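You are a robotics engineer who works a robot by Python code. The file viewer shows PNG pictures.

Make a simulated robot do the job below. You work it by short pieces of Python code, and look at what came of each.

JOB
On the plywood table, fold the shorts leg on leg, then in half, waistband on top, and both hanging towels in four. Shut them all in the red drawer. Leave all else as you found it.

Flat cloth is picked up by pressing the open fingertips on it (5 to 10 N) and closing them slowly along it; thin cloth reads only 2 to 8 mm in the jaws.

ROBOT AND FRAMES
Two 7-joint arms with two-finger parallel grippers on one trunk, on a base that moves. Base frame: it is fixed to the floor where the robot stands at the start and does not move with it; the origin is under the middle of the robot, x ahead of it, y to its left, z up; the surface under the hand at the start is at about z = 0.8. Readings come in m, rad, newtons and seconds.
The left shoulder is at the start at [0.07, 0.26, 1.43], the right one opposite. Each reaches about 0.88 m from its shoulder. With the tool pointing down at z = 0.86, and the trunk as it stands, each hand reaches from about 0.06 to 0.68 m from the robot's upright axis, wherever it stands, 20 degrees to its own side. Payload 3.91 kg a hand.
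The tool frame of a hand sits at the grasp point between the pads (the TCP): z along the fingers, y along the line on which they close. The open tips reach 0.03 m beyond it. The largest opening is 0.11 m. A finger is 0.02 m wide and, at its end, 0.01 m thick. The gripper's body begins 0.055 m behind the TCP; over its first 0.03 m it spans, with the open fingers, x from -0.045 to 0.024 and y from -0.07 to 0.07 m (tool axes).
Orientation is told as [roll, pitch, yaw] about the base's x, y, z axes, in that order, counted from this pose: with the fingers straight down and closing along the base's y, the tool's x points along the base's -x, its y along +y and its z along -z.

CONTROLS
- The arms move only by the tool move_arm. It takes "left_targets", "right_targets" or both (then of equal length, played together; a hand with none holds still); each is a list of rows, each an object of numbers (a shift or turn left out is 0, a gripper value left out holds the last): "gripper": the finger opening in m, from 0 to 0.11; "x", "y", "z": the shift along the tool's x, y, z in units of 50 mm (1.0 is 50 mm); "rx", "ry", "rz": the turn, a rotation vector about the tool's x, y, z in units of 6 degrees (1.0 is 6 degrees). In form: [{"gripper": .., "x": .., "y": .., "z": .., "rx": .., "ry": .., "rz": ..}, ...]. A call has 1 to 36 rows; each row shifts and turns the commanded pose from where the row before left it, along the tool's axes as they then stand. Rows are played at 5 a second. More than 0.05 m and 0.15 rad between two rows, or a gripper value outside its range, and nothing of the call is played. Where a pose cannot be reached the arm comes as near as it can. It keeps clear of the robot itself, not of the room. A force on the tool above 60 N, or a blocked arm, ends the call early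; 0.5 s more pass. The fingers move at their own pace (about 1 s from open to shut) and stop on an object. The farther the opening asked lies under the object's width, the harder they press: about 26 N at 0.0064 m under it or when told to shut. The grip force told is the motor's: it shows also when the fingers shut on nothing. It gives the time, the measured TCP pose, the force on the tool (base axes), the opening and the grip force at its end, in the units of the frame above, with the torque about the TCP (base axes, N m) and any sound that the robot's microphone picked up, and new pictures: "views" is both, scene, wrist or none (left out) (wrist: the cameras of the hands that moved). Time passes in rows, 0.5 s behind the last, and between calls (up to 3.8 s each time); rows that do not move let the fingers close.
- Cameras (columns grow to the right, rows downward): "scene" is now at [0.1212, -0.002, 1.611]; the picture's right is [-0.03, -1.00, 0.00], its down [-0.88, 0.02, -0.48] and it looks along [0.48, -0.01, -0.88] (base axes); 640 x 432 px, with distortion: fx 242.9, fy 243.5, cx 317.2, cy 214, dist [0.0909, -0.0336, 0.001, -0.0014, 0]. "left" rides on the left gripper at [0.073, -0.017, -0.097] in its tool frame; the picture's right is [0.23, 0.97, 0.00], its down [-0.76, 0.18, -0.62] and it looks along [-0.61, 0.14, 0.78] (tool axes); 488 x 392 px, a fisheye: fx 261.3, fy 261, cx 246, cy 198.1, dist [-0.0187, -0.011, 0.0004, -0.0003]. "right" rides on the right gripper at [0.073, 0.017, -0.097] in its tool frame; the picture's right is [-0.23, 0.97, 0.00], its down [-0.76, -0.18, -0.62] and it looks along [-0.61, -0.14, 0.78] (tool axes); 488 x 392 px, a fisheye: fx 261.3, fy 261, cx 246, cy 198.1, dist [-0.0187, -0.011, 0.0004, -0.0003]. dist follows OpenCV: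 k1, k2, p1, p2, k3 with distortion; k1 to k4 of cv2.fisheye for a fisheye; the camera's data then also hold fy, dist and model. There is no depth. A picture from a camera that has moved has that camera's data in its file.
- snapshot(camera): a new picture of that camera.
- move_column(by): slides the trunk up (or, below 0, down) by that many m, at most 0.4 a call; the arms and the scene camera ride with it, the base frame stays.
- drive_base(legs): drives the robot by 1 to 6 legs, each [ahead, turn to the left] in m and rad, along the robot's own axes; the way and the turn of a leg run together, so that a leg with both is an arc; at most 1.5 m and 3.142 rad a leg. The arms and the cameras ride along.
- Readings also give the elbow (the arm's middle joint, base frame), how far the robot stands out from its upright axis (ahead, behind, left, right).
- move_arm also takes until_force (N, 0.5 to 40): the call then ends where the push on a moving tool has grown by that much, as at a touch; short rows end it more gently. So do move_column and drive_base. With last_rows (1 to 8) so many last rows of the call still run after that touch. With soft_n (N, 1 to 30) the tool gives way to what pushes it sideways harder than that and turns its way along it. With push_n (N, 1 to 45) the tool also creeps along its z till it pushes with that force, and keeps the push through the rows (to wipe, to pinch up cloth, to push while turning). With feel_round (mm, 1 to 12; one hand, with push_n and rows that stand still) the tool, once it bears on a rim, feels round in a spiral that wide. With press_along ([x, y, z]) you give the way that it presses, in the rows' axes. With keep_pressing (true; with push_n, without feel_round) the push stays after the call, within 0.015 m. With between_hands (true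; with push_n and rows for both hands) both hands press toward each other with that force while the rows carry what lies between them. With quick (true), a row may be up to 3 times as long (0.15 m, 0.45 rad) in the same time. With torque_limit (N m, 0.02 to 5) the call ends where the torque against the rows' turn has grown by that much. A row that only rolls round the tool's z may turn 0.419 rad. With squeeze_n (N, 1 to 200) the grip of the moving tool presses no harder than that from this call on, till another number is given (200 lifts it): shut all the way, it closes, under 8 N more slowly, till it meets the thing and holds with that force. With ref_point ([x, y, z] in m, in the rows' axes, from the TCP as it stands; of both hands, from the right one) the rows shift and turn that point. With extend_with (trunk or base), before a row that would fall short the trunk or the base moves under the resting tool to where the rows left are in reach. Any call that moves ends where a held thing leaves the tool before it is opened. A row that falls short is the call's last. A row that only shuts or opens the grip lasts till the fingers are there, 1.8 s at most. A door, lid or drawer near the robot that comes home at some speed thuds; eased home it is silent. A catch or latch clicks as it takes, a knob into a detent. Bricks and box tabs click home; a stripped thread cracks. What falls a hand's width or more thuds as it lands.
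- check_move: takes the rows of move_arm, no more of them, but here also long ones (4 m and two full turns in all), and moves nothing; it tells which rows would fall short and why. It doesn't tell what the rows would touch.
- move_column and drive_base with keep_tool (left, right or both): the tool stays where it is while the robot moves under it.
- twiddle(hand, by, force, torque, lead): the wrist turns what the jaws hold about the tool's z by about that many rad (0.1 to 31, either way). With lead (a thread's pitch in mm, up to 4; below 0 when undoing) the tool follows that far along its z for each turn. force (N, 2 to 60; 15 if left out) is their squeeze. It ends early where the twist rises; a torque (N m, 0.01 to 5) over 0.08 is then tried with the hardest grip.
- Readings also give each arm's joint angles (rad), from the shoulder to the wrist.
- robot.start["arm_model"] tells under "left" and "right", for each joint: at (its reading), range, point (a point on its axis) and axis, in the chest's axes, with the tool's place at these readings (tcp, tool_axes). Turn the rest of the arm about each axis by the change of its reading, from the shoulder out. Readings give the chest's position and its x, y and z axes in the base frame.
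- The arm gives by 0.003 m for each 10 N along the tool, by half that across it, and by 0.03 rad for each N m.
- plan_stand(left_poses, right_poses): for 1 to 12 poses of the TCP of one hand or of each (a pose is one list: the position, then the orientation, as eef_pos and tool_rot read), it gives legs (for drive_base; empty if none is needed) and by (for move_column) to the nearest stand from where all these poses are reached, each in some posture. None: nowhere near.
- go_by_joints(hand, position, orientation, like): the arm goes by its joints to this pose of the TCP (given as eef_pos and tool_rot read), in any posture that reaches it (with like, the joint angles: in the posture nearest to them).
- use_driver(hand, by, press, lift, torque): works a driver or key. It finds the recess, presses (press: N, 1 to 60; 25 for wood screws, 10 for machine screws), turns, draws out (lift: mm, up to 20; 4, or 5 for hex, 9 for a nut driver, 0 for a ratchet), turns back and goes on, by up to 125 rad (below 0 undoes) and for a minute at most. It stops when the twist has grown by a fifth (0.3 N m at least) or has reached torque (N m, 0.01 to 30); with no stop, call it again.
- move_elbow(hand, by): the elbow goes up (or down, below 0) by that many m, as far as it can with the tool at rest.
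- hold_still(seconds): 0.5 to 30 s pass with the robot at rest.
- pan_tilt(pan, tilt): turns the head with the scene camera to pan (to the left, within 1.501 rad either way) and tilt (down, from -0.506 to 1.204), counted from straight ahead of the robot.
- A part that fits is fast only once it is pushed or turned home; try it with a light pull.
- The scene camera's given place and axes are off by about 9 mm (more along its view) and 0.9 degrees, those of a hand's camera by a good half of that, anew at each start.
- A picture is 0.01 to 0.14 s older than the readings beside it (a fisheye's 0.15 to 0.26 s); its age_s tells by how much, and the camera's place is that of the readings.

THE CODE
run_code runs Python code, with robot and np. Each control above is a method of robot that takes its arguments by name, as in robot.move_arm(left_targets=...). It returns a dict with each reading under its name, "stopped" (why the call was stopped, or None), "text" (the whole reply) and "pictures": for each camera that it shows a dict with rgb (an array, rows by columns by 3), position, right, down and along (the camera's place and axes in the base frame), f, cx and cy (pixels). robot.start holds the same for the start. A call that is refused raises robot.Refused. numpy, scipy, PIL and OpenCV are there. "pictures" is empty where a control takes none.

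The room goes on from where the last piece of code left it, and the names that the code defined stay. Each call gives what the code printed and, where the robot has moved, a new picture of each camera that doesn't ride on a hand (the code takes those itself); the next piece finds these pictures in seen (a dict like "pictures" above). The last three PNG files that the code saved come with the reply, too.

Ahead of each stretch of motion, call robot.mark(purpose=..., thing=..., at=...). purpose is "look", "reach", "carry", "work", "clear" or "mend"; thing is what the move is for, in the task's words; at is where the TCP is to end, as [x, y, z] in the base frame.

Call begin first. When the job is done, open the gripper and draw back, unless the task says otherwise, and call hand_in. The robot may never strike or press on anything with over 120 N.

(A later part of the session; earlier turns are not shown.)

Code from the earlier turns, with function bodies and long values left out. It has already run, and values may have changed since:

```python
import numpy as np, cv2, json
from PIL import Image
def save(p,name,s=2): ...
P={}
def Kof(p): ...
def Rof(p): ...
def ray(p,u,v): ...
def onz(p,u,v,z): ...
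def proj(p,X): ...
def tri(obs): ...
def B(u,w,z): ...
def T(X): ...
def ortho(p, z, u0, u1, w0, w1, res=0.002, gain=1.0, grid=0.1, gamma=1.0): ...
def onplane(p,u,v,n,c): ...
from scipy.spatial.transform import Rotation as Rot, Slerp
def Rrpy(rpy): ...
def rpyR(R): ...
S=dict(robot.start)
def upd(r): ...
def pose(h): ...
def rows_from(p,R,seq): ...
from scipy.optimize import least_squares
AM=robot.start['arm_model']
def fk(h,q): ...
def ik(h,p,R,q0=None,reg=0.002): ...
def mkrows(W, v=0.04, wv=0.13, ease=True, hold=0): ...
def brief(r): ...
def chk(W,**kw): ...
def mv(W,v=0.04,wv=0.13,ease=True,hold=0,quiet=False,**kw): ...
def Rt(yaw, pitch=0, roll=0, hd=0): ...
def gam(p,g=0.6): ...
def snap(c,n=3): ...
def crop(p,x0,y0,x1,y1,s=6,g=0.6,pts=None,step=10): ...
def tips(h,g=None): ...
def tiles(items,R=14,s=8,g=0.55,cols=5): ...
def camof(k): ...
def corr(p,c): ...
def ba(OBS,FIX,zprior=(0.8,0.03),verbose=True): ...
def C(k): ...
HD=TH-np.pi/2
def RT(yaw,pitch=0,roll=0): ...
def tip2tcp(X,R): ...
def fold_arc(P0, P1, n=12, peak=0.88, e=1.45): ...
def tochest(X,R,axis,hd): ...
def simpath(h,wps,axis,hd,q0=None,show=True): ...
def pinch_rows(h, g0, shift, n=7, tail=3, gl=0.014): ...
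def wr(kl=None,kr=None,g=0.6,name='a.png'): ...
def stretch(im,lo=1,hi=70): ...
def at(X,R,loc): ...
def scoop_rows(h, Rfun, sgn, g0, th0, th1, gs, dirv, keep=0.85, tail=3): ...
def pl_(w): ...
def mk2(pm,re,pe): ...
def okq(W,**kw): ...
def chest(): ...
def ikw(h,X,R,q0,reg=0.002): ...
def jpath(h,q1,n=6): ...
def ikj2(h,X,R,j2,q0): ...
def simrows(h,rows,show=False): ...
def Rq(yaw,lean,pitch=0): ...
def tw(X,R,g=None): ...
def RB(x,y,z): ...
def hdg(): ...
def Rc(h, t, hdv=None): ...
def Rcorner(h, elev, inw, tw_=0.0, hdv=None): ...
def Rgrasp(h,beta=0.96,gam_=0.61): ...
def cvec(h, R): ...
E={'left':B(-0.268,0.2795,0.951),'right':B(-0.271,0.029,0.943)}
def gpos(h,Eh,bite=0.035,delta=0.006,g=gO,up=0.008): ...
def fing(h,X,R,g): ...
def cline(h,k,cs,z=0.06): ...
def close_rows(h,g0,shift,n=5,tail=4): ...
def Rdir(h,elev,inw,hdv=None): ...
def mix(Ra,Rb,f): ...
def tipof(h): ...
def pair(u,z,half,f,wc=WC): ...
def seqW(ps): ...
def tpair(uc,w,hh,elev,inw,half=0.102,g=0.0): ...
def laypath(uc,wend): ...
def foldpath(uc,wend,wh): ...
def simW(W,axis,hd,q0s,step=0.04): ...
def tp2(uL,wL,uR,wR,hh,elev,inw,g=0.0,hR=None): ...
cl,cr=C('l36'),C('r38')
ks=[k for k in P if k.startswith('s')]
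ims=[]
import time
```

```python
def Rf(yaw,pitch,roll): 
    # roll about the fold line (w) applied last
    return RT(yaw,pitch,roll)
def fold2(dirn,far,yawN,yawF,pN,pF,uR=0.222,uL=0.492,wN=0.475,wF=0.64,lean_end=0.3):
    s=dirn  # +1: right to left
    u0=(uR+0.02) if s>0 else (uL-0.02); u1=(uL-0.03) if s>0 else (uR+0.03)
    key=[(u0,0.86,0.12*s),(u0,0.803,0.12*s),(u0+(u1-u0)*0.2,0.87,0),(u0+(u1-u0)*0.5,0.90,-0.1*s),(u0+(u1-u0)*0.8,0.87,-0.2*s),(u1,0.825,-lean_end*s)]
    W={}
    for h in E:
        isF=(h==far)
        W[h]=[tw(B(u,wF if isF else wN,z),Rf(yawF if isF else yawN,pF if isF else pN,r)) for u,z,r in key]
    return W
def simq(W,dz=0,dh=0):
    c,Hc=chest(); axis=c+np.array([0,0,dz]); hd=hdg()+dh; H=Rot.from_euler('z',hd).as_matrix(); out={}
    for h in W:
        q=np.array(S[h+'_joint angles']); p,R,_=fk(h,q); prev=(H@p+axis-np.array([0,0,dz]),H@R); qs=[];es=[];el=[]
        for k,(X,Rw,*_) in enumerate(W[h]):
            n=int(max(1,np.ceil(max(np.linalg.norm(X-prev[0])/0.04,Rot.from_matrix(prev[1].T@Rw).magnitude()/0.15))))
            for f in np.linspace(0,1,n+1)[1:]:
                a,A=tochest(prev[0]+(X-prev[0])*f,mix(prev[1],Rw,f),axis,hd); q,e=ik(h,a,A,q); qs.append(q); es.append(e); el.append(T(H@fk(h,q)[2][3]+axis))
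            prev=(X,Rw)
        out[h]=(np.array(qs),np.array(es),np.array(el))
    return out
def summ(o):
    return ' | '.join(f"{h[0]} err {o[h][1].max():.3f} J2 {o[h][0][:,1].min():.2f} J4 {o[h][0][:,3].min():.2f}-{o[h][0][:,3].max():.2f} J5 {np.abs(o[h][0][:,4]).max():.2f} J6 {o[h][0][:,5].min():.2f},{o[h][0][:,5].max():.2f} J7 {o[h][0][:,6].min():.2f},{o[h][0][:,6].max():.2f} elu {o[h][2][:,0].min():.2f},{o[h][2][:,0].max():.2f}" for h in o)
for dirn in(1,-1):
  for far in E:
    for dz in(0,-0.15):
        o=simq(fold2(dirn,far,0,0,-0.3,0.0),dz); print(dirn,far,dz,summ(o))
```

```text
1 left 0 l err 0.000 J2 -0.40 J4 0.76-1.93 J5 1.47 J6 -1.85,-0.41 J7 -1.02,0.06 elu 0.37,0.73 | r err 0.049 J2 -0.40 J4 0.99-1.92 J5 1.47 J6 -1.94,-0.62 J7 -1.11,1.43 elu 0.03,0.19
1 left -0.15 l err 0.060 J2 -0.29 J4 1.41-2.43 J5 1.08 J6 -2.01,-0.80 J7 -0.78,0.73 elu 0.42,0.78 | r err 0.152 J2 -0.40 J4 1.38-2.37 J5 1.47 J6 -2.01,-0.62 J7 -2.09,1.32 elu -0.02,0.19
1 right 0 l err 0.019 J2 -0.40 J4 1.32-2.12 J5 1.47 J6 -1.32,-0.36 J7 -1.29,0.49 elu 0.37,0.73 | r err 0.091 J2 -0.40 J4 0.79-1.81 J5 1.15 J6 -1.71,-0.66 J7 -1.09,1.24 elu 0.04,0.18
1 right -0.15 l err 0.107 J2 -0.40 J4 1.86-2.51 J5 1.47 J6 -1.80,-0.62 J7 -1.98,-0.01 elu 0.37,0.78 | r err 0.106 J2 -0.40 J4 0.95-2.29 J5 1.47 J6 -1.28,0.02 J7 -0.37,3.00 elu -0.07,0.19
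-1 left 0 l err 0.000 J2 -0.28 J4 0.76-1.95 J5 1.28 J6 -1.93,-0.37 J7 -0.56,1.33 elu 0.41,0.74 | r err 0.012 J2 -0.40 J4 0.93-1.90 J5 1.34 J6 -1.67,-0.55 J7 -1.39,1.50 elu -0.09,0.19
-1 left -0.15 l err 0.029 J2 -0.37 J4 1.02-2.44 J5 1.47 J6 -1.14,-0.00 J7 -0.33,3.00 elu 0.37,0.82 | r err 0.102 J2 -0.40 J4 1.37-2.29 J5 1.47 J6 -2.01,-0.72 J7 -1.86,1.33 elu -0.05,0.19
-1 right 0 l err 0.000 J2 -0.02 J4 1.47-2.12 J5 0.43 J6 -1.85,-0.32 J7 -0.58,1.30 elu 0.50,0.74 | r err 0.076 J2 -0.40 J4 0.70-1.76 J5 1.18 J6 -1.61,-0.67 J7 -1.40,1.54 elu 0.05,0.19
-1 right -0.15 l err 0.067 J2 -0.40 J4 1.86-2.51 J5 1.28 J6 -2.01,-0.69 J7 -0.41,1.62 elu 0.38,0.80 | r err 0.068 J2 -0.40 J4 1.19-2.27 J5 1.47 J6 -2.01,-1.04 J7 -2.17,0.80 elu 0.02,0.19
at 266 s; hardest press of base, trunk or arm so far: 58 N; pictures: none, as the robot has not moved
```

```python
import itertools
def fold2(dirn,far,yawN,yawF,pN,pF,uR=0.222,uL=0.492,wN=0.48,wF=0.64,lean_end=0.1,pre=True):
    s=dirn
    u0=(uR+0.02) if s>0 else (uL-0.02); u1=(uL-0.03) if s>0 else (uR+0.03)
    key=[(u0,0.86,0.12*s),(u0,0.803,0.12*s),(u0+(u1-u0)*0.2,0.87,0.05*s),(u0+(u1-u0)*0.5,0.90,0),(u0+(u1-u0)*0.8,0.87,-0.5*lean_end*s),(u1,0.825,-lean_end*s)]
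    W={}
    for h in E:
        isF=(h==far); yw=yawF if isF else yawN
        W[h]=[tw(B(u,wF if isF else wN,z),RT(yw,pF if isF else pN,r)) for u,z,r in key]
    return W
print('current yaw-ish',[T(pose(h)[1][:,0]).round(2) for h in E])
for dirn in(1,-1):
  for far in E:
    for pN,pF in((-0.7,-0.4),(-0.6,-0.6)):
      for dz in(0,-0.1):
        o=simq(fold2(dirn,far,0,0,pN,pF),dz); print(dirn,far,pN,pF,dz,summ(o))
```

```text
current yaw-ish [array([ 0.84,  0.25, -0.48]), array([-0.77,  0.42, -0.47])]
1 left -0.7 -0.4 0 l err 0.000 J2 -0.40 J4 0.99-1.90 J5 1.47 J6 -1.24,-0.37 J7 -1.01,-0.19 elu 0.37,0.72 | r err 0.009 J2 -0.40 J4 0.99-1.87 J5 1.47 J6 -1.51,-0.39 J7 -1.11,1.70 elu 0.03,0.19
1 left -0.7 -0.4 -0.1 l err 0.064 J2 -0.40 J4 1.25-2.25 J5 1.47 J6 -1.29,-0.63 J7 -1.57,-0.53 elu 0.37,0.76 | r err 0.054 J2 -0.40 J4 1.25-2.19 J5 1.47 J6 -0.82,-0.49 J7 -0.88,-0.12 elu 0.02,0.19
1 left -0.6 -0.6 0 l err 0.000 J2 -0.40 J4 1.05-1.88 J5 1.12 J6 -1.03,-0.34 J7 -0.76,0.00 elu 0.37,0.72 | r err 0.006 J2 -0.40 J4 0.98-1.90 J5 1.47 J6 -1.49,-0.54 J7 -1.11,1.58 elu 0.03,0.19
1 left -0.6 -0.6 -0.1 l err 0.021 J2 -0.40 J4 1.37-2.24 J5 1.47 J6 -1.20,-0.60 J7 -1.34,-0.54 elu 0.37,0.76 | r err 0.056 J2 -0.40 J4 1.31-2.21 J5 1.47 J6 -1.82,-0.57 J7 -0.99,1.25 elu 0.02,0.19
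1 right -0.7 -0.4 0 l err 0.000 J2 -0.40 J4 1.34-2.05 J5 1.03 J6 -0.70,-0.25 J7 -0.76,0.21 elu 0.37,0.72 | r err 0.024 J2 -0.40 J4 0.76-1.79 J5 1.30 J6 -1.30,-0.62 J7 -1.09,1.44 elu 0.03,0.19
1 right -0.7 -0.4 -0.1 l err 0.000 J2 -0.40 J4 1.68-2.39 J5 1.47 J6 -0.88,-0.40 J7 -1.15,-0.09 elu 0.36,0.76 | r err 0.049 J2 -0.40 J4 1.03-2.12 J5 1.47 J6 -1.94,-0.87 J7 -1.41,1.31 elu 0.02,0.19
1 right -0.6 -0.6 0 l err 0.000 J2 -0.40 J4 1.35-2.07 J5 1.17 J6 -0.87,-0.32 J7 -0.82,0.24 elu 0.37,0.72 | r err 0.019 J2 -0.40 J4 0.75-1.76 J5 1.18 J6 -1.20,-0.59 J7 -1.09,1.51 elu 0.03,0.19
1 right -0.6 -0.6 -0.1 l err 0.018 J2 -0.40 J4 1.69-2.42 J5 1.47 J6 -1.05,-0.51 J7 -1.35,-0.22 elu 0.36,0.76 | r err 0.034 J2 -0.40 J4 1.01-2.11 J5 1.47 J6 -1.57,-0.84 J7 -0.96,0.99 elu 0.02,0.19
-1 left -0.7 -0.4 0 l err 0.000 J2 -0.01 J4 1.29-1.93 J5 0.44 J6 -1.53,-0.32 J7 -0.56,1.03 elu 0.50,0.74 | r err 0.025 J2 -0.40 J4 0.94-1.78 J5 1.30 J6 -1.80,-0.22 J7 -1.31,2.17 elu 0.03,0.19
-1 left -0.7 -0.4 -0.1 l err 0.041 J2 -0.10 J4 1.35-2.26 J5 1.47 J6 -1.16,-0.56 J7 -0.44,3.00 elu 0.46,0.78 | r err 0.075 J2 -0.40 J4 1.24-2.11 J5 1.47 J6 -2.01,-0.41 J7 -1.40,2.30 elu -0.01,0.19
-1 left -0.6 -0.6 0 l err 0.000 J2 -0.24 J4 1.18-1.90 J5 1.17 J6 -1.15,-0.29 J7 -0.56,0.36 elu 0.42,0.74 | r err 0.018 J2 -0.40 J4 0.93-1.81 J5 1.33 J6 -1.77,-0.32 J7 -1.33,1.99 elu -0.01,0.19
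-1 left -0.6 -0.6 -0.1 l err 0.000 J2 0.10 J4 1.65-2.24 J5 0.62 J6 -1.71,-0.54 J7 -0.45,1.43 elu 0.54,0.78 | r err 0.084 J2 -0.40 J4 1.23-2.11 J5 1.47 J6 -2.01,-0.51 J7 -1.44,2.09 elu -0.05,0.19
-1 right -0.7 -0.4 0 l err 0.000 J2 -0.40 J4 1.49-2.07 J5 0.88 J6 -0.70,-0.26 J7 -0.61,0.20 elu 0.37,0.74 | r err 0.042 J2 -0.40 J4 0.72-1.75 J5 0.96 J6 -1.52,-0.61 J7 -1.32,1.44 elu -0.03,0.19
-1 right -0.7 -0.4 -0.1 l err 0.000 J2 -0.40 J4 1.81-2.40 J5 1.20 J6 -0.98,-0.40 J7 -1.14,0.07 elu 0.37,0.78 | r err 0.018 J2 -0.40 J4 0.97-2.10 J5 1.47 J6 -1.81,-0.83 J7 -1.50,1.38 elu 0.01,0.19
-1 right -0.6 -0.6 0 l err 0.000 J2 -0.40 J4 1.50-2.09 J5 0.99 J6 -0.87,-0.28 J7 -0.74,0.23 elu 0.37,0.74 | r err 0.037 J2 -0.40 J4 0.72-1.74 J5 0.95 J6 -1.48,-0.46 J7 -1.29,1.55 elu -0.05,0.19
-1 right -0.6 -0.6 -0.1 l err 0.007 J2 -0.40 J4 1.81-2.43 J5 1.47 J6 -1.17,-0.52 J7 -1.37,0.06 elu 0.37,0.78 | r err 0.007 J2 -0.40 J4 0.96-2.10 J5 1.45 J6 -1.74,-0.69 J7 -1.39,1.47 elu -0.07,0.19
at 266 s; hardest press of base, trunk or arm so far: 58 N; pictures: none, as the robot has not moved
```

```python
def ikpref(h,a,A,q0,j2=0.6,wt=0.01):
    lo,hi=np.array(AM[h]['range']).T; lo=lo+0.08; hi=hi-0.08
    def f(q):
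        p,R,_=fk(h,q); return np.r_[p-a,0.3*Rot.from_matrix(R@A.T).as_rotvec(),wt*(q[1]-j2),0.3*wt*q[4]]
    s=least_squares(f,np.clip(q0,lo+1e-3,hi-1e-3),bounds=(lo,hi),max_nfev=80); q,e=ik(h,a,A,s.x); return q,e
def simq2(W,dz=0,dh=0,back=0,j2=0.6,hands=None,q0s=None):
    c,Hc=chest(); axis=c+np.array([0,0,dz])-Hc[:,0]*back; hd=hdg()+dh; H=Rot.from_euler('z',hd).as_matrix(); out={}
    for h in (hands or W):
        a,A=tochest(W[h][0][0],W[h][0][1],axis,hd)
        q,e=ikpref(h,a,A,np.array([0.1,0.5,-0.5,1.6,0,-0.6,0]) if q0s is None else q0s[h],j2); prev=W[h][0][:2]; qs=[q];es=[e];el=[T(H@fk(h,q)[2][3]+axis)]
        for X,Rw,*_ in W[h][1:]:
            n=int(max(1,np.ceil(max(np.linalg.norm(X-prev[0])/0.05,Rot.from_matrix(prev[1].T@Rw).magnitude()/0.15))))
            for f in np.linspace(0,1,n+1)[1:]:
                a,A=tochest(prev[0]+(X-prev[0])*f,mix(prev[1],Rw,f),axis,hd); q,e=ik(h,a,A,q); qs.append(q); es.append(e); el.append(T(H@fk(h,q)[2][3]+axis))
            prev=(X,Rw)
        out[h]=(np.array(qs),np.array(es),np.array(el))
    return out
t0=time.time()
for dirn in (1,-1):
  for dh in(0.2,0.35,0.5):
    for dz in(0,-0.12):
        for pF in(-0.1,-0.4):
            o=simq2(fold2(dirn,'right',0,0,-0.65,pF),dz,dh); print(dirn,dh,dz,pF,summ(o))
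print(time.time()-t0)
```

```text
1 0.2 0 -0.1 l err 0.000 J2 -0.25 J4 1.19-1.97 J5 1.41 J6 -0.95,-0.67 J7 -0.49,0.47 elu 0.42,0.69 | r err 0.000 J2 -0.40 J4 0.64-1.67 J5 0.37 J6 -1.75,-1.34 J7 0.20,1.12 elu 0.08,0.24
1 0.2 0 -0.4 l err 0.000 J2 -0.25 J4 1.19-1.97 J5 1.41 J6 -0.95,-0.67 J7 -0.49,0.47 elu 0.42,0.69 | r err 0.000 J2 -0.28 J4 0.83-1.77 J5 0.46 J6 -1.61,-1.16 J7 1.45,1.54 elu -0.06,0.20
1 0.2 -0.12 -0.1 l err 0.000 J2 -0.09 J4 1.77-2.37 J5 0.59 J6 -2.00,-1.55 J7 1.63,2.74 elu 0.52,0.74 | r err 0.021 J2 -0.35 J4 1.15-1.97 J5 0.06 J6 -2.01,-1.79 J7 0.44,0.99 elu 0.08,0.22
1 0.2 -0.12 -0.4 l err 0.000 J2 -0.09 J4 1.77-2.37 J5 0.59 J6 -2.00,-1.55 J7 1.63,2.74 elu 0.52,0.74 | r err 0.000 J2 -0.23 J4 1.27-2.09 J5 0.60 J6 -1.97,-1.55 J7 0.54,0.97 elu -0.04,0.19
1 0.35 0 -0.1 l err 0.000 J2 -0.25 J4 1.12-1.91 J5 1.45 J6 -1.04,-0.80 J7 -0.38,0.55 elu 0.43,0.68 | r err 0.000 J2 -0.32 J4 0.87-1.77 J5 0.62 J6 -1.81,-1.43 J7 -0.05,0.61 elu 0.07,0.24
1 0.35 0 -0.4 l err 0.000 J2 -0.25 J4 1.12-1.91 J5 1.45 J6 -1.04,-0.80 J7 -0.38,0.55 elu 0.43,0.68 | r err 0.000 J2 -0.12 J4 1.05-1.88 J5 0.31 J6 -1.65,-1.18 J7 1.40,1.52 elu -0.07,0.19
1 0.35 -0.12 -0.1 l err 0.000 J2 -0.15 J4 1.71-2.30 J5 0.40 J6 -1.92,-1.42 J7 1.53,2.61 elu 0.53,0.76 | r err 0.034 J2 -0.22 J4 1.34-2.10 J5 0.02 J6 -2.01,-1.83 J7 0.45,1.03 elu 0.09,0.21
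1 0.35 -0.12 -0.4 l err 0.000 J2 -0.15 J4 1.71-2.30 J5 0.40 J6 -1.92,-1.42 J7 1.53,2.61 elu 0.53,0.76 | r err 0.001 J2 -0.08 J4 1.45-2.21 J5 0.54 J6 -2.01,-1.56 J7 0.71,1.28 elu -0.05,0.18
1 0.5 0 -0.1 l err 0.000 J2 -0.26 J4 1.08-1.86 J5 1.33 J6 -1.12,-0.84 J7 -0.23,0.55 elu 0.43,0.65 | r err 0.000 J2 -0.19 J4 1.06-1.85 J5 1.01 J6 -1.86,-1.41 J7 -0.38,0.49 elu 0.06,0.24
1 0.5 0 -0.4 l err 0.000 J2 -0.26 J4 1.08-1.86 J5 1.33 J6 -1.12,-0.84 J7 -0.23,0.55 elu 0.43,0.65 | r err 0.000 J2 0.02 J4 1.23-1.97 J5 0.16 J6 -1.69,-1.18 J7 1.39,1.50 elu -0.07,0.18
1 0.5 -0.12 -0.1 l err 0.000 J2 -0.23 J4 1.66-2.22 J5 0.28 J6 -1.85,-1.30 J7 1.38,1.71 elu 0.53,0.78 | r err 0.043 J2 -0.11 J4 1.51-2.21 J5 0.03 J6 -2.01,-1.83 J7 0.42,1.07 elu 0.10,0.21
1 0.5 -0.12 -0.4 l err 0.000 J2 -0.23 J4 1.66-2.22 J5 0.28 J6 -1.85,-1.30 J7 1.38,1.71 elu 0.53,0.78 | r err 0.010 J2 0.04 J4 1.60-2.31 J5 0.40 J6 -2.01,-1.55 J7 0.91,1.39 elu -0.07,0.18
-1 0.2 0 -0.1 l err 0.000 J2 -0.23 J4 1.35-2.01 J5 1.33 J6 -0.95,-0.64 J7 -0.51,0.57 elu 0.42,0.70 | r err 0.016 J2 -0.40 J4 0.52-1.55 J5 0.64 J6 -1.74,-1.24 J7 1.07,1.44 elu 0.07,0.24
-1 0.2 0 -0.4 l err 0.000 J2 -0.23 J4 1.35-2.01 J5 1.33 J6 -0.95,-0.64 J7 -0.51,0.57 elu 0.42,0.70 | r err 0.000 J2 -0.39 J4 0.58-1.69 J5 0.21 J6 -1.60,-1.19 J7 1.36,1.48 elu -0.04,0.24
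-1 0.2 -0.12 -0.1 l err 0.010 J2 -0.40 J4 1.77-2.42 J5 1.47 J6 -1.20,-0.54 J7 -1.49,0.10 elu 0.35,0.68 | r err 0.019 J2 -0.40 J4 0.98-1.88 J5 0.46 J6 -2.01,-1.70 J7 0.52,0.88 elu 0.09,0.24
-1 0.2 -0.12 -0.4 l err 0.010 J2 -0.40 J4 1.77-2.42 J5 1.47 J6 -1.20,-0.54 J7 -1.49,0.10 elu 0.35,0.68 | r err 0.000 J2 -0.27 J4 1.16-2.00 J5 0.22 J6 -1.95,-1.64 J7 0.84,1.18 elu -0.02,0.20
-1 0.35 0 -0.1 l err 0.000 J2 -0.20 J4 1.27-1.95 J5 1.44 J6 -1.06,-0.81 J7 -0.37,0.72 elu 0.44,0.71 | r err 0.000 J2 -0.29 J4 0.71-1.71 J5 0.38 J6 -1.78,-1.36 J7 0.81,1.26 elu 0.08,0.24
-1 0.35 0 -0.4 l err 0.000 J2 -0.20 J4 1.27-1.95 J5 1.44 J6 -1.06,-0.81 J7 -0.37,0.72 elu 0.44,0.71 | r err 0.000 J2 -0.19 J4 0.87-1.80 J5 0.13 J6 -1.65,-1.28 J7 1.38,1.51 elu -0.05,0.22
-1 0.35 -0.12 -0.1 l err 0.011 J2 -0.40 J4 1.71-2.33 J5 1.47 J6 -1.27,-0.59 J7 -1.51,0.17 elu 0.34,0.63 | r err 0.032 J2 -0.25 J4 1.22-2.01 J5 0.04 J6 -2.01,-1.80 J7 0.51,1.04 elu 0.09,0.23
-1 0.35 -0.12 -0.4 l err 0.011 J2 -0.40 J4 1.71-2.33 J5 1.47 J6 -1.27,-0.59 J7 -1.51,0.17 elu 0.34,0.63 | r err 0.000 J2 -0.12 J4 1.33-2.11 J5 0.29 J6 -2.01,-1.65 J7 0.93,1.14 elu -0.04,0.19
-1 0.5 0 -0.1 l err 0.000 J2 -0.21 J4 1.26-1.88 J5 1.27 J6 -1.44,-0.83 J7 0.51,0.93 elu 0.50,0.73 | r err 0.000 J2 -0.15 J4 0.98-1.83 J5 0.11 J6 -1.81,-1.48 J7 0.56,1.13 elu 0.08,0.23
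-1 0.5 0 -0.4 l err 0.000 J2 -0.21 J4 1.26-1.88 J5 1.27 J6 -1.44,-0.83 J7 0.51,0.93 elu 0.50,0.73 | r err 0.000 J2 -0.04 J4 1.08-1.91 J5 0.02 J6 -1.69,-1.28 J7 1.38,1.50 elu -0.06,0.20
-1 0.5 -0.12 -0.1 l err 0.000 J2 -0.24 J4 1.75-2.24 J5 0.68 J6 -1.81,-1.17 J7 0.62,1.27 elu 0.54,0.75 | r err 0.042 J2 -0.14 J4 1.40-2.12 J5 0.07 J6 -2.01,-1.88 J7 0.48,1.09 elu 0.09,0.23
-1 0.5 -0.12 -0.4 l err 0.000 J2 -0.24 J4 1.75-2.24 J5 0.68 J6 -1.81,-1.17 J7 0.62,1.27 elu 0.54,0.75 | r err 0.010 J2 0.01 J4 1.49-2.22 J5 0.15 J6 -2.01,-1.65 J7 1.06,1.38 elu -0.05,0.20
8.330793619155884
at 266 s; hardest press of base, trunk or arm so far: 58 N; pictures: none, as the robot has not moved
```

```python
def Rk(yaw,pitch,roll):
    # pitch in the pad plane, roll about the pad plane's level line, then yaw about the vertical
    return Rt(0,pitch,roll,HD+yaw)
def path1(h,w,y0,y1,p0,p1,dirn=1,uR=0.222,uL=0.492,le=0.1):
    s=dirn; u0=(uR+0.025) if s>0 else (uL-0.025); u1=(uL-0.03) if s>0 else (uR+0.03)
    out=[]
    for f,z,r in[(0,0.803,0.12),(0.2,0.87,0.06),(0.5,0.90,0),(0.8,0.87,-le/2),(1,0.825,-le)]:
        out.append(tw(B(u0+(u1-u0)*f,w,z),Rk(y0+(y1-y0)*f,p0+(p1-p0)*f,r*s)))
    return {h:out}
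def s1(o):
    h=list(o)[0]; q,e,el=o[h]
    return f"err {e.max():.3f} J2 {q[0,1]:.2f}/{q[:,1].min():.2f}/{q[-1,1]:.2f} J4 {q[:,3].min():.2f}-{q[:,3].max():.2f} J5 {q[:,4].min():.2f},{q[:,4].max():.2f} J6 {q[:,5].min():.2f},{q[:,5].max():.2f} J7 {q[:,6].min():.2f},{q[:,6].max():.2f} elu {el[:,0].min():.2f},{el[:,0].max():.2f}"
for dh in(0,0.25,0.45):
  for dz in(0,-0.08):
    print('dh',dh,'dz',dz)
    for y0,y1 in((-0.3,0),(-0.6,-0.1)):
        print('  L near',y0,y1,s1(simq2(path1('left',0.475,y0,y1,-0.7,-0.7),dz,dh)))
    for y0,y1,p in((0,0,-0.4),(0.4,0.2,-0.5),(0.6,0.4,-0.6)):
        print('  R far',y0,y1,p,s1(simq2(path1('right',0.645,y0,y1,p,p),dz,dh)))
```

```text
dh 0 dz 0
  L near -0.3 0 err 0.000 J2 0.04/0.04/0.58 J4 1.42-2.04 J5 1.01,1.47 J6 -0.88,-0.77 J7 -0.35,0.53 elu 0.52,0.72
  L near -0.6 -0.1 err 0.000 J2 0.20/0.20/0.66 J4 1.57-2.09 J5 0.88,1.31 J6 -0.94,-0.77 J7 -0.18,0.62 elu 0.58,0.74
  R far 0 0 -0.4 err 0.026 J2 0.22/-0.40/-0.40 J4 0.75-1.49 J5 -0.69,-0.15 J6 -1.49,-1.06 J7 1.44,1.77 elu -0.04,0.19
  R far 0.4 0.2 -0.5 err 0.005 J2 0.32/-0.40/-0.40 J4 0.72-1.57 J5 -0.69,-0.08 J6 -1.30,-0.80 J7 1.32,1.68 elu -0.08,0.19
  R far 0.6 0.4 -0.6 err 0.000 J2 0.37/-0.32/-0.32 J4 0.84-1.62 J5 -0.44,-0.16 J6 -1.15,-0.64 J7 1.29,1.45 elu -0.10,0.16
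dh 0 dz -0.08
  L near -0.3 0 err 0.000 J2 -0.03/-0.08/0.49 J4 1.74-2.35 J5 1.08,1.47 J6 -0.87,-0.74 J7 -1.05,0.05 elu 0.48,0.69
  L near -0.6 -0.1 err 0.000 J2 0.17/0.06/0.62 J4 1.86-2.39 J5 1.04,1.47 J6 -0.95,-0.87 J7 -1.07,0.18 elu 0.53,0.73
  R far 0 0 -0.4 err 0.008 J2 0.14/-0.40/-0.40 J4 0.96-1.73 J5 -0.49,-0.18 J6 -1.76,-1.37 J7 1.27,1.47 elu -0.02,0.19
  R far 0.4 0.2 -0.5 err 0.000 J2 0.37/-0.40/-0.40 J4 0.92-1.73 J5 -1.47,-0.65 J6 -1.21,-0.92 J7 1.88,2.80 elu -0.09,0.19
  R far 0.6 0.4 -0.6 err 0.000 J2 0.44/-0.31/-0.31 J4 1.11-1.82 J5 -1.21,-0.39 J6 -1.20,-0.78 J7 1.57,2.19 elu -0.12,0.16
dh 0.25 dz 0
  L near -0.3 0 err 0.000 J2 -0.01/-0.01/0.54 J4 1.36-1.95 J5 0.83,1.45 J6 -1.03,-0.87 J7 -0.20,0.67 elu 0.52,0.72
  L near -0.6 -0.1 err 0.000 J2 0.13/0.13/0.58 J4 1.51-2.01 J5 0.63,0.99 J6 -1.06,-0.81 J7 0.04,0.68 elu 0.58,0.73
  R far 0 0 -0.4 err 0.000 J2 0.45/-0.23/-0.23 J4 0.86-1.71 J5 -0.66,-0.38 J6 -1.62,-1.13 J7 1.72,1.86 elu -0.06,0.20
  R far 0.4 0.2 -0.5 err 0.000 J2 0.56/-0.15/-0.15 J4 0.99-1.77 J5 -0.79,-0.18 J6 -1.42,-0.88 J7 1.65,1.87 elu -0.08,0.18
  R far 0.6 0.4 -0.6 err 0.000 J2 0.61/-0.05/-0.05 J4 1.14-1.81 J5 -0.34,0.01 J6 -1.28,-0.72 J7 1.36,1.54 elu -0.10,0.14
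dh 0.25 dz -0.08
  L near -0.3 0 err 0.000 J2 -0.05/-0.11/0.44 J4 1.65-2.24 J5 0.83,1.47 J6 -1.01,-0.88 J7 -1.11,0.11 elu 0.46,0.67
  L near -0.6 -0.1 err 0.000 J2 0.13/0.04/0.57 J4 1.78-2.27 J5 0.72,1.47 J6 -1.14,-0.99 J7 -1.08,0.33 elu 0.52,0.72
  R far 0 0 -0.4 err 0.000 J2 0.29/-0.18/-0.18 J4 1.22-1.95 J5 -0.22,-0.16 J6 -1.85,-1.42 J7 1.17,1.44 elu -0.03,0.18
  R far 0.4 0.2 -0.5 err 0.024 J2 0.62/-0.25/-0.25 J4 1.09-1.95 J5 -1.47,-0.51 J6 -1.09,-1.00 J7 2.03,3.00 elu -0.09,0.23
  R far 0.6 0.4 -0.6 err 0.000 J2 0.64/-0.02/-0.02 J4 1.39-2.01 J5 -1.05,-0.35 J6 -1.53,-0.92 J7 1.25,1.83 elu -0.13,0.14
dh 0.45 dz 0
  L near -0.3 0 err 0.000 J2 -0.06/-0.06/0.45 J4 1.32-1.89 J5 0.52,1.14 J6 -1.10,-0.85 J7 -0.00,0.68 elu 0.51,0.70
  L near -0.6 -0.1 err 0.000 J2 0.06/0.06/0.47 J4 1.44-1.95 J5 0.33,0.57 J6 -1.08,-0.80 J7 0.19,0.65 elu 0.56,0.70
  R far 0 0 -0.4 err 0.000 J2 0.57/-0.02/-0.02 J4 1.16-1.87 J5 -0.30,-0.15 J6 -1.67,-1.18 J7 1.53,1.66 elu -0.06,0.19
  R far 0.4 0.2 -0.5 err 0.000 J2 0.60/0.05/0.05 J4 1.26-1.92 J5 -0.05,0.09 J6 -1.51,-0.93 J7 1.13,1.35 elu -0.09,0.16
  R far 0.6 0.4 -0.6 err 0.000 J2 0.60/0.09/0.09 J4 1.30-1.93 J5 -0.04,0.56 J6 -1.34,-0.74 J7 0.73,0.89 elu -0.11,0.14
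dh 0.45 dz -0.08
  L near -0.3 0 err 0.000 J2 -0.08/-0.10/0.35 J4 1.59-2.14 J5 0.49,1.47 J6 -1.11,-0.96 J7 -1.07,0.19 elu 0.46,0.63
  L near -0.6 -0.1 err 0.000 J2 0.08/0.03/0.45 J4 1.73-2.16 J5 0.58,1.38 J6 -1.42,-1.06 J7 -0.07,1.03 elu 0.58,0.77
  R far 0 0 -0.4 err 0.000 J2 0.41/-0.00/-0.00 J4 1.43-2.10 J5 -0.16,-0.07 J6 -1.91,-1.42 J7 1.19,1.48 elu -0.05,0.18
  R far 0.4 0.2 -0.5 err 0.000 J2 0.60/0.06/0.06 J4 1.49-2.14 J5 -0.70,-0.41 J6 -1.76,-1.14 J7 1.06,1.78 elu -0.10,0.16
  R far 0.6 0.4 -0.6 err 0.000 J2 0.62/0.18/0.18 J4 1.59-2.16 J5 -0.64,-0.29 J6 -1.59,-0.95 J7 1.00,1.75 elu -0.12,0.13
at 266 s; hardest press of base, trunk or arm so far: 58 N; pictures: none, as the robot has not moved
```

```python
a0=tp2(0.455,0.441,0.251,0.462,0.026,-0.95,0.62,0.0)
a1=tp2(0.455,0.441,0.251,0.462,0.026,-0.95,0.62,0.022)
a2=tp2(0.478,0.408,0.228,0.429,0.040,-0.95,0.62,0.022)
a3=tp2(0.51,0.385,0.20,0.405,0.11,-0.95,0.62,0.05)
for h in E:
    a2[h]=tw(a2[h][0]+0.03*a2[h][1][:,2],a1[h][1],0.022)
rows={}
for h in E:
    p,R=pose(h)
    def ip(a,b,f,g): return (a[0]+(b[0]-a[0])*f,mix(a[1],b[1],f),g)
    seq=[a0[h],a1[h],a1[h],a1[h],ip(a1[h],a2[h],0.25,0.022),ip(a1[h],a2[h],0.6,0.022),a2[h],ip(a2[h],a3[h],0.35,0.03),ip(a2[h],a3[h],0.75,0.05),a3[h]]
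    rows[h+'_targets']=rows_from(p,R,seq)
print(robot.check_move(**rows)['text'])
robot.mark(purpose='clear',thing='orange towel',at=[float(x) for x in a3['left'][0]])
r=upd(robot.move_arm(**rows)); brief(r)
P['s37']=snap('scene'); wr('l37','r39')
Image.fromarray(ortho(C('s37'),0.806,0.1,0.7,0.35,0.85,0.0007,gamma=0.6)).save('b.png')
Image.fromarray(np.hstack([ortho(C(k),0.806,0.15,0.55,0.36,0.74,0.0006,gamma=0.6,grid=0.05) for k in('l37','r39')])).save('c.png')
```

```text
every row is in reach
stopped: None
left T [0.526  0.3701 0.9311] rpy [0.716, -0.489, -2.896] F [1.1, -0.7, 3.0] open 0.0499 grip 0.1 elbowT [0.8281 0.1074 1.23  ] q [-0.752, 0.916, -0.49, 2.171, 0.002, -0.246, -0.63]
right T [0.1813 0.3915 0.9303] rpy [-0.719, -0.49, 1.031] F [0.2, 1.0, -0.7] open 0.0499 grip 0.0 elbowT [-0.0348  0.037   1.112 ] q [-0.667, 0.15, -0.126, 2.171, -0.749, -0.644, -0.923]
base [0.3314, 0.0027, -1.006] chest [0.2759 0.1774 1.4257] t 269.0
  + left joints allow a turn about the tool's z of : [2.269, -3.665]
  + right joints allow a turn about the tool's z of : [3.84, -2.094]
  + hardest press of base, trunk or arm so far : 58 N
  + stops so far : 2
at 269 s; hardest press of base, trunk or arm so far: 58 N; pictures: scene, a.png, b.png, c.png
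```

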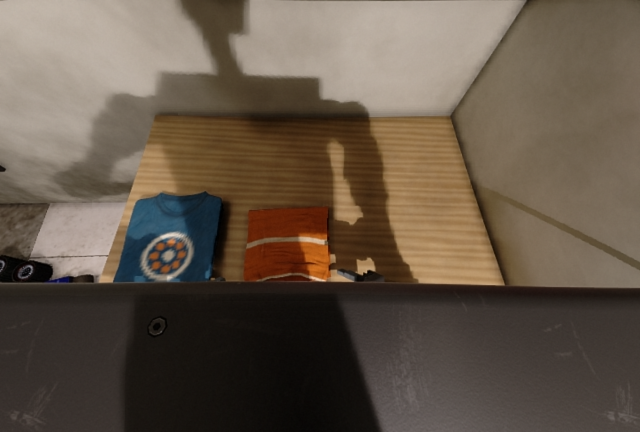

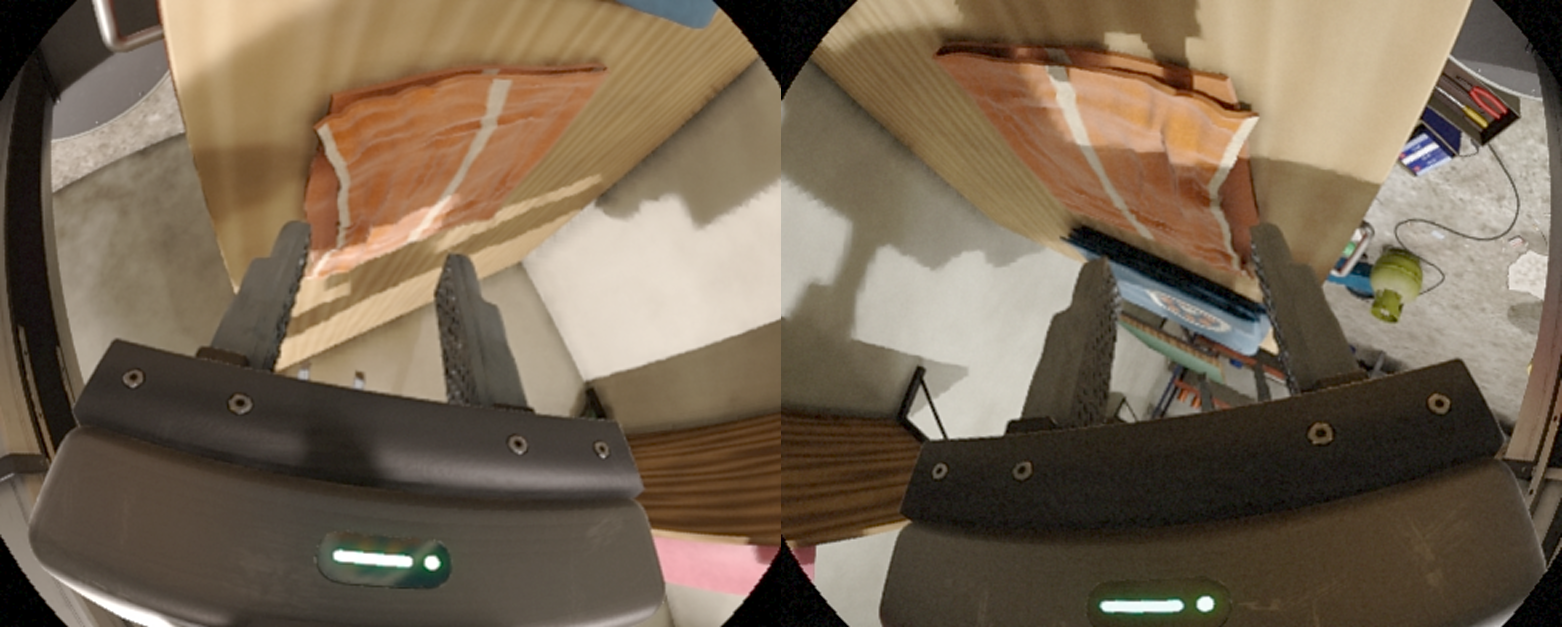

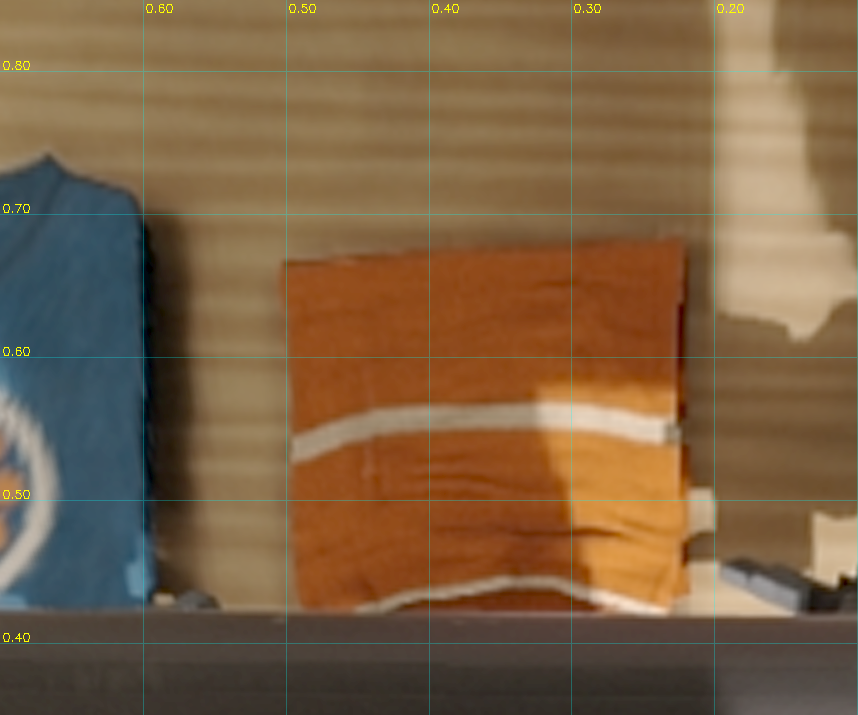

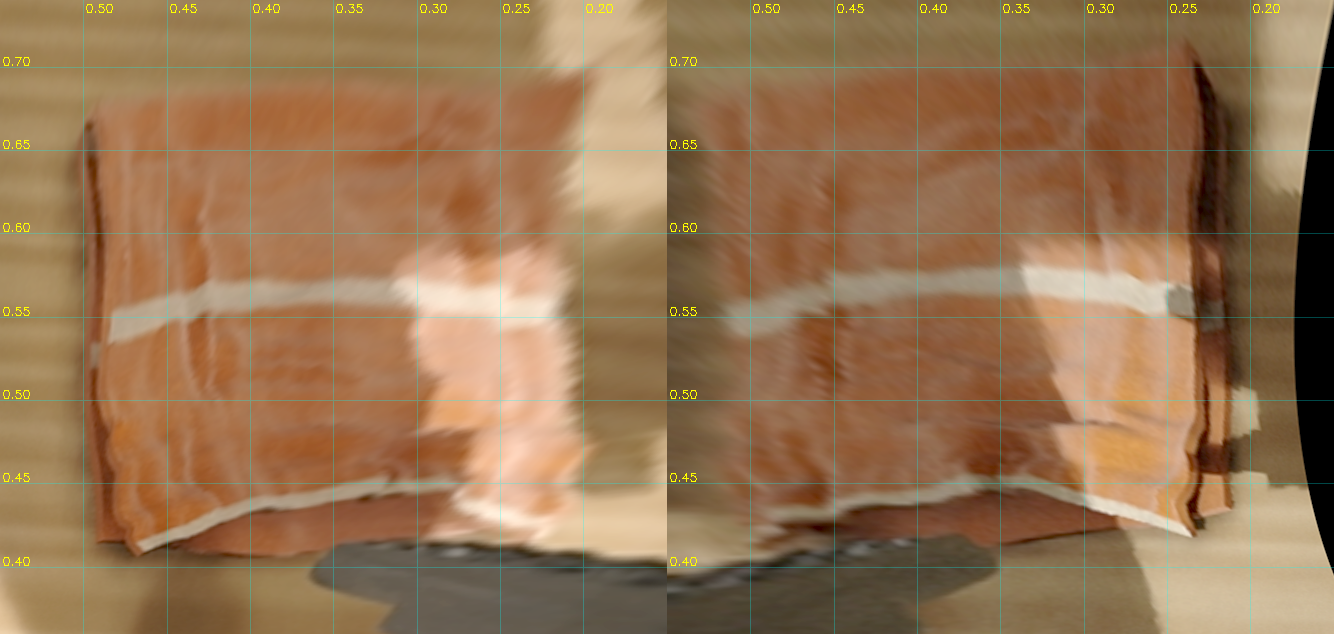

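```python
FL=Rot.from_euler('z',np.pi).as_matrix()
def R2(h,f,roll):
    if h=='left': return Rk(-0.35+0.45*f,-0.62,roll)
    return Rk(0.2-0.2*f,-0.45,roll)@FL
SG={'left':-1,'right':+1}   # tool-y side of the outer (right) finger
G0=0.05
def edgepose(h,ue,w,z,g=G0,roll=0.12):
    R=R2(h,0,roll); return (at(B(ue,w,z),R,[0,SG[h]*g/2,0.03]),R,g)   # inner face of the outer finger at ue
def simfrom(W,dh=0,dz=0,q0s=None):
    c,Hc=chest(); axis=c+np.array([0,0,dz]); hd=hdg()+dh; H=Rot.from_euler('z',hd).as_matrix(); out={}
    for h in W:
        q=np.array(S[h+'_joint angles']) if q0s is None else q0s[h]; p,R,_=fk(h,q); prev=(H@p+axis,H@R); qs=[];es=[];el=[];ks=[]
        for k,(X,Rw,*_) in enumerate(W[h]):
            n=int(max(1,np.ceil(max(np.linalg.norm(X-prev[0])/0.03,Rot.from_matrix(prev[1].T@Rw).magnitude()/0.12))))
            for f in np.linspace(0,1,n+1)[1:]:
                a,A=tochest(prev[0]+(X-prev[0])*f,mix(prev[1],Rw,f),axis,hd); q,e=ik(h,a,A,q); qs.append(q); es.append(e); el.append(T(H@fk(h,q)[2][3]+axis))
            prev=(X,Rw); ks.append(q)
        out[h]=(np.array(qs),np.array(es),np.array(el),np.array(ks))
    return out
def foldW(wN=0.472,wF=0.645,u0=0.255,u1=0.455):
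    W={}
    for h,w in(('left',wN),('right',wF)):
        W[h]=[edgepose(h,0.212,w,0.86),edgepose(h,0.212,w,0.805)]
        for f,z,r in[(0.2,0.87,0.06),(0.5,0.895,0),(0.8,0.87,-0.05),(1,0.825,-0.1)]:
            W[h].append(tw(B(u0+(u1-u0)*f,w,z),R2(h,f,r),0.0))
    return W
for dh in(0.3,0.45):
    o=simfrom(foldW(),dh)
    for h in E: print(dh,h,s1({h:o[h][:3]})); print(o[h][3].round(2))
```

```text
0.3 left err 0.000 J2 0.82/-0.40/-0.13 J4 1.43-2.19 J5 0.00,0.70 J6 -0.85,-0.35 J7 -1.00,-0.21 elu 0.34,0.76
[[-0.5  -0.4  -0.77  1.62  0.7  -0.59 -0.94]
 [-0.44 -0.37 -0.7   1.43  0.57 -0.49 -0.77]
 [-0.53 -0.32 -0.69  1.8   0.65 -0.7  -0.87]
 [-0.55 -0.29 -0.61  1.98  0.66 -0.83 -0.83]
 [-0.52 -0.2  -0.46  1.97  0.46 -0.85 -0.52]
 [-0.49 -0.13 -0.33  1.86  0.22 -0.78 -0.21]]
0.3 right err 0.000 J2 0.17/-0.15/-0.15 J4 1.02-2.17 J5 -0.90,-0.04 J6 -1.56,-0.73 J7 -1.84,-0.95 elu -0.09,0.18
[[ 0.13  0.49 -0.77  1.88 -0.41 -1.22 -1.74]
 [ 0.18  0.5  -0.96  1.7  -0.14 -1.07 -1.84]
 [ 0.25  0.35 -0.93  1.79 -0.19 -1.38 -1.84]
 [ 0.37  0.2  -1.04  1.7  -0.15 -1.56 -1.78]
 [ 0.48  0.03 -1.17  1.41 -0.09 -1.54 -1.68]
 [ 0.54 -0.15 -1.24  1.02 -0.04 -1.4  -1.64]]
0.45 left err 0.000 J2 0.83/-0.40/-0.20 J4 1.36-2.20 J5 -0.01,0.66 J6 -0.88,-0.35 J7 -1.05,-0.33 elu 0.33,0.72
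[[-0.49 -0.4  -0.83  1.56  0.66 -0.61 -0.97]
 [-0.43 -0.38 -0.76  1.36  0.53 -0.5  -0.81]
 [-0.51 -0.33 -0.74  1.74  0.61 -0.73 -0.91]
 [-0.51 -0.31 -0.66  1.91  0.64 -0.86 -0.88]
 [-0.48 -0.24 -0.5   1.91  0.42 -0.88 -0.61]
 [-0.44 -0.2  -0.33  1.79  0.16 -0.81 -0.33]]
0.45 right err 0.000 J2 0.18/0.00/0.00 J4 1.20-2.18 J5 -0.89,0.06 J6 -1.61,-0.72 J7 -1.88,-0.94 elu -0.10,0.18
[[-0.02  0.59 -0.69  1.97 -0.25 -1.22 -1.76]
 [ 0.03  0.58 -0.86  1.79 -0.01 -1.07 -1.87]
 [ 0.15  0.47 -0.89  1.89 -0.01 -1.4  -1.88]
 [ 0.31  0.33 -1.01  1.82  0.01 -1.6  -1.8 ]
 [ 0.43  0.16 -1.12  1.54  0.03 -1.6  -1.71]
 [ 0.49  0.   -1.18  1.2   0.06 -1.48 -1.67]]
at 269 s; hardest press of base, trunk or arm so far: 58 N; pictures: none, as the robot has not moved
```

```python
def postures(h,X,R,dh=0,dz=0,j2s=(-0.1,0,0.1,0.2,0.3),q0=None):
    c,Hc=chest(); axis=c+np.array([0,0,dz]); hd=hdg()+dh; a,A=tochest(X,R,axis,hd); lo,hi=np.array(AM[h]['range']).T; H=Rot.from_euler('z',hd).as_matrix()
    q=np.array(S[h+'_joint angles']) if q0 is None else np.array(q0,float); res=[]
    for j2 in j2s:
        def f(q):
            p,Rr,_=fk(h,q); return np.r_[p-a,0.3*Rot.from_matrix(Rr@A.T).as_rotvec(),0.02*(q[1]-j2)]
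        s=least_squares(f,np.clip(q,lo+1e-3,hi-1e-3),bounds=(lo,hi),max_nfev=100); q=s.x; res.append(q)
        print('  ',j2,round(np.linalg.norm(f(q)[:6]),4),q.round(2),T(H@fk(h,q)[2][3]+axis).round(2))
    return res
for dh in(0.3,0.4):
  for yaw,pit in((-0.35,-0.62),(-0.55,-0.7)):
    print(dh,yaw,pit); R=Rk(yaw,pit,0.12); postures('left',at(B(0.212,0.472,0.805),R,[0,-0.025,0.03]),R,dh,j2s=(-0.15,-0.05,0.05,0.15))
```

```text
0.3 -0.35 -0.62
   -0.15 0.0 [-0.18 -0.15 -1.17  1.39  0.8  -0.71 -0.33] [0.45 0.14 1.06]
   -0.05 0.0 [ 0.11 -0.05 -1.62  1.38  0.87 -0.96  0.12] [0.51 0.22 1.05]
   0.05 0.0001 [ 0.26 -0.04 -1.83  1.38  0.83 -1.08  0.39] [0.53 0.27 1.06]
   0.15 0.0003 [ 0.26 -0.04 -1.83  1.39  0.83 -1.08  0.39] [0.53 0.27 1.06]
0.3 -0.55 -0.7
   -0.15 0.0 [-0.31 -0.15 -0.88  1.47  0.41 -0.59 -0.54] [0.44 0.1  1.07]
   -0.05 0.0 [-0.17 -0.05 -1.11  1.46  0.51 -0.66 -0.32] [0.49 0.13 1.05]
   0.05 0.0 [ 0.12  0.05 -1.56  1.45  0.62 -0.82  0.12] [0.55 0.22 1.05]
   0.15 0.0001 [ 0.22  0.06 -1.71  1.45  0.64 -0.88  0.28] [0.56 0.25 1.05]
0.4 -0.35 -0.62
   -0.15 0.0 [-0.13 -0.15 -1.26  1.35  0.76 -0.74 -0.28] [0.45 0.14 1.06]
   -0.05 0.0 [ 0.24 -0.07 -1.81  1.36  0.73 -1.04  0.37] [0.52 0.24 1.06]
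   0.05 0.0002 [ 0.24 -0.07 -1.81  1.36  0.73 -1.04  0.37] [0.52 0.24 1.06]
   0.15 0.0003 [ 0.24 -0.07 -1.81  1.36  0.73 -1.04  0.37] [0.52 0.24 1.06]
0.4 -0.55 -0.7
   -0.15 0.0 [-0.27 -0.15 -0.95  1.43  0.38 -0.61 -0.52] [0.44 0.1  1.06]
   -0.05 0.0 [-0.11 -0.05 -1.21  1.42  0.47 -0.69 -0.25] [0.49 0.13 1.05]
   0.05 0.0 [ 0.21  0.02 -1.69  1.42  0.54 -0.85  0.26] [0.55 0.22 1.05]
   0.15 0.0002 [ 0.21  0.02 -1.69  1.42  0.54 -0.85  0.26] [0.55 0.22 1.05]
at 269 s; hardest press of base, trunk or arm so far: 58 N; pictures: none, as the robot has not moved
```

```python
def R2(h,f,roll):
    if h=='left': return Rk(-0.42+0.5*f,-0.64,roll)
    return Rk(0.2-0.2*f,-0.45,roll)@FL
robot.mark(purpose='reach',thing='orange towel',at=[float(x) for x in edgepose('left',0.212,0.472,0.805)[0]])
r=upd(robot.drive_base(legs=[[0,0.40]])); brief(r)
P['s38']=snap('scene')
Image.fromarray(ortho(C('s38'),0.806,0.1,0.7,0.35,0.85,0.0007,gamma=0.6)).save('b.png')
hv={h:edgepose(h,0.205,w,0.865) for h,w in(('left',0.465),('right',0.64))}
qL=postures('left',*hv['left'][:2],j2s=(-0.1,-0.05,0.0,0.05))
jpath('left',qL[2])
W={'right':[hv['right']]}; chk(W); simrows('right',mkrows(W)['right_targets'])
o=simfrom({'left':foldW()['left']},q0s={'left':qL[2]}); print(o['left'][3].round(2))
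```

```text
stopped: None
left T [0.5825 0.2557 0.9307] rpy [0.717, -0.489, -2.487] F [1.1, -0.1, 2.7] open 0.0499 grip 0.0 elbowT [ 0.7554 -0.1056  1.23  ] q [-0.75, 0.916, -0.49, 2.168, 0.002, -0.243, -0.63]
right T [0.2747 0.412  0.9299] rpy [-0.719, -0.49, 1.44] F [0.0, 0.7, -1.3] open 0.0499 grip 0.1 elbowT [-0.0653  0.1722  1.112 ] q [-0.665, 0.148, -0.126, 2.169, -0.749, -0.642, -0.925]
base [0.3271, 0.005, -0.595] chest [0.2762 0.1779 1.4258] t 270.8
  + hardest press of base, trunk or arm so far : 58 N
  + stops so far : 2
   -0.1 0.0 [-0.05 -0.1  -1.45  1.57  0.93 -0.93 -0.38] [0.47 0.15 1.05]
   -0.05 0.0 [ 0.24 -0.06 -1.82  1.57  0.95 -1.14  0.05] [0.53 0.24 1.06]
   0.0 0.0001 [ 0.24 -0.06 -1.82  1.57  0.95 -1.14  0.05] [0.53 0.24 1.06]
   0.05 0.0002 [ 0.24 -0.06 -1.82  1.57  0.95 -1.14  0.05] [0.53 0.24 1.06]
[0.583 0.256 0.931] z [-0.3   0.68 -0.67] elb [ 0.76 -0.11  1.23]
[0.534 0.289 0.877] z [-0.2   0.67 -0.72] elb [ 0.71 -0.08  1.16]
[0.457 0.334 0.845] z [-0.18  0.62 -0.76] elb [ 0.66 -0.02  1.1 ]
[0.37  0.381 0.841] z [-0.19  0.58 -0.79] elb [0.61 0.06 1.06]
[0.291 0.423 0.86 ] z [-0.19  0.56 -0.81] elb [0.57 0.15 1.05]
[0.232 0.457 0.892] z [-0.16  0.58 -0.8 ] elb [0.53 0.24 1.06]
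12 rows: every row is in reach
right sim: minJ2 0.17 J5 -0.91 -0.31 J6 -1.24 -0.69 err 0.0 elbow u -0.1 -0.07 zmin 1.07
[[ 0.24 -0.04 -1.78  1.56  0.89 -1.12  0.08]
 [ 0.17 -0.04 -1.69  1.38  0.68 -0.94  0.22]
 [ 0.24  0.1  -1.74  1.73  0.96 -1.13  0.07]
 [ 0.26  0.19 -1.73  1.9   1.17 -1.18 -0.  ]
 [ 0.22  0.34 -1.6   1.9   0.91 -1.1   0.31]
 [ 0.17  0.42 -1.47  1.79  0.63 -0.96  0.64]]
at 271 s; hardest press of base, trunk or arm so far: 58 N; pictures: scene, b.png
```

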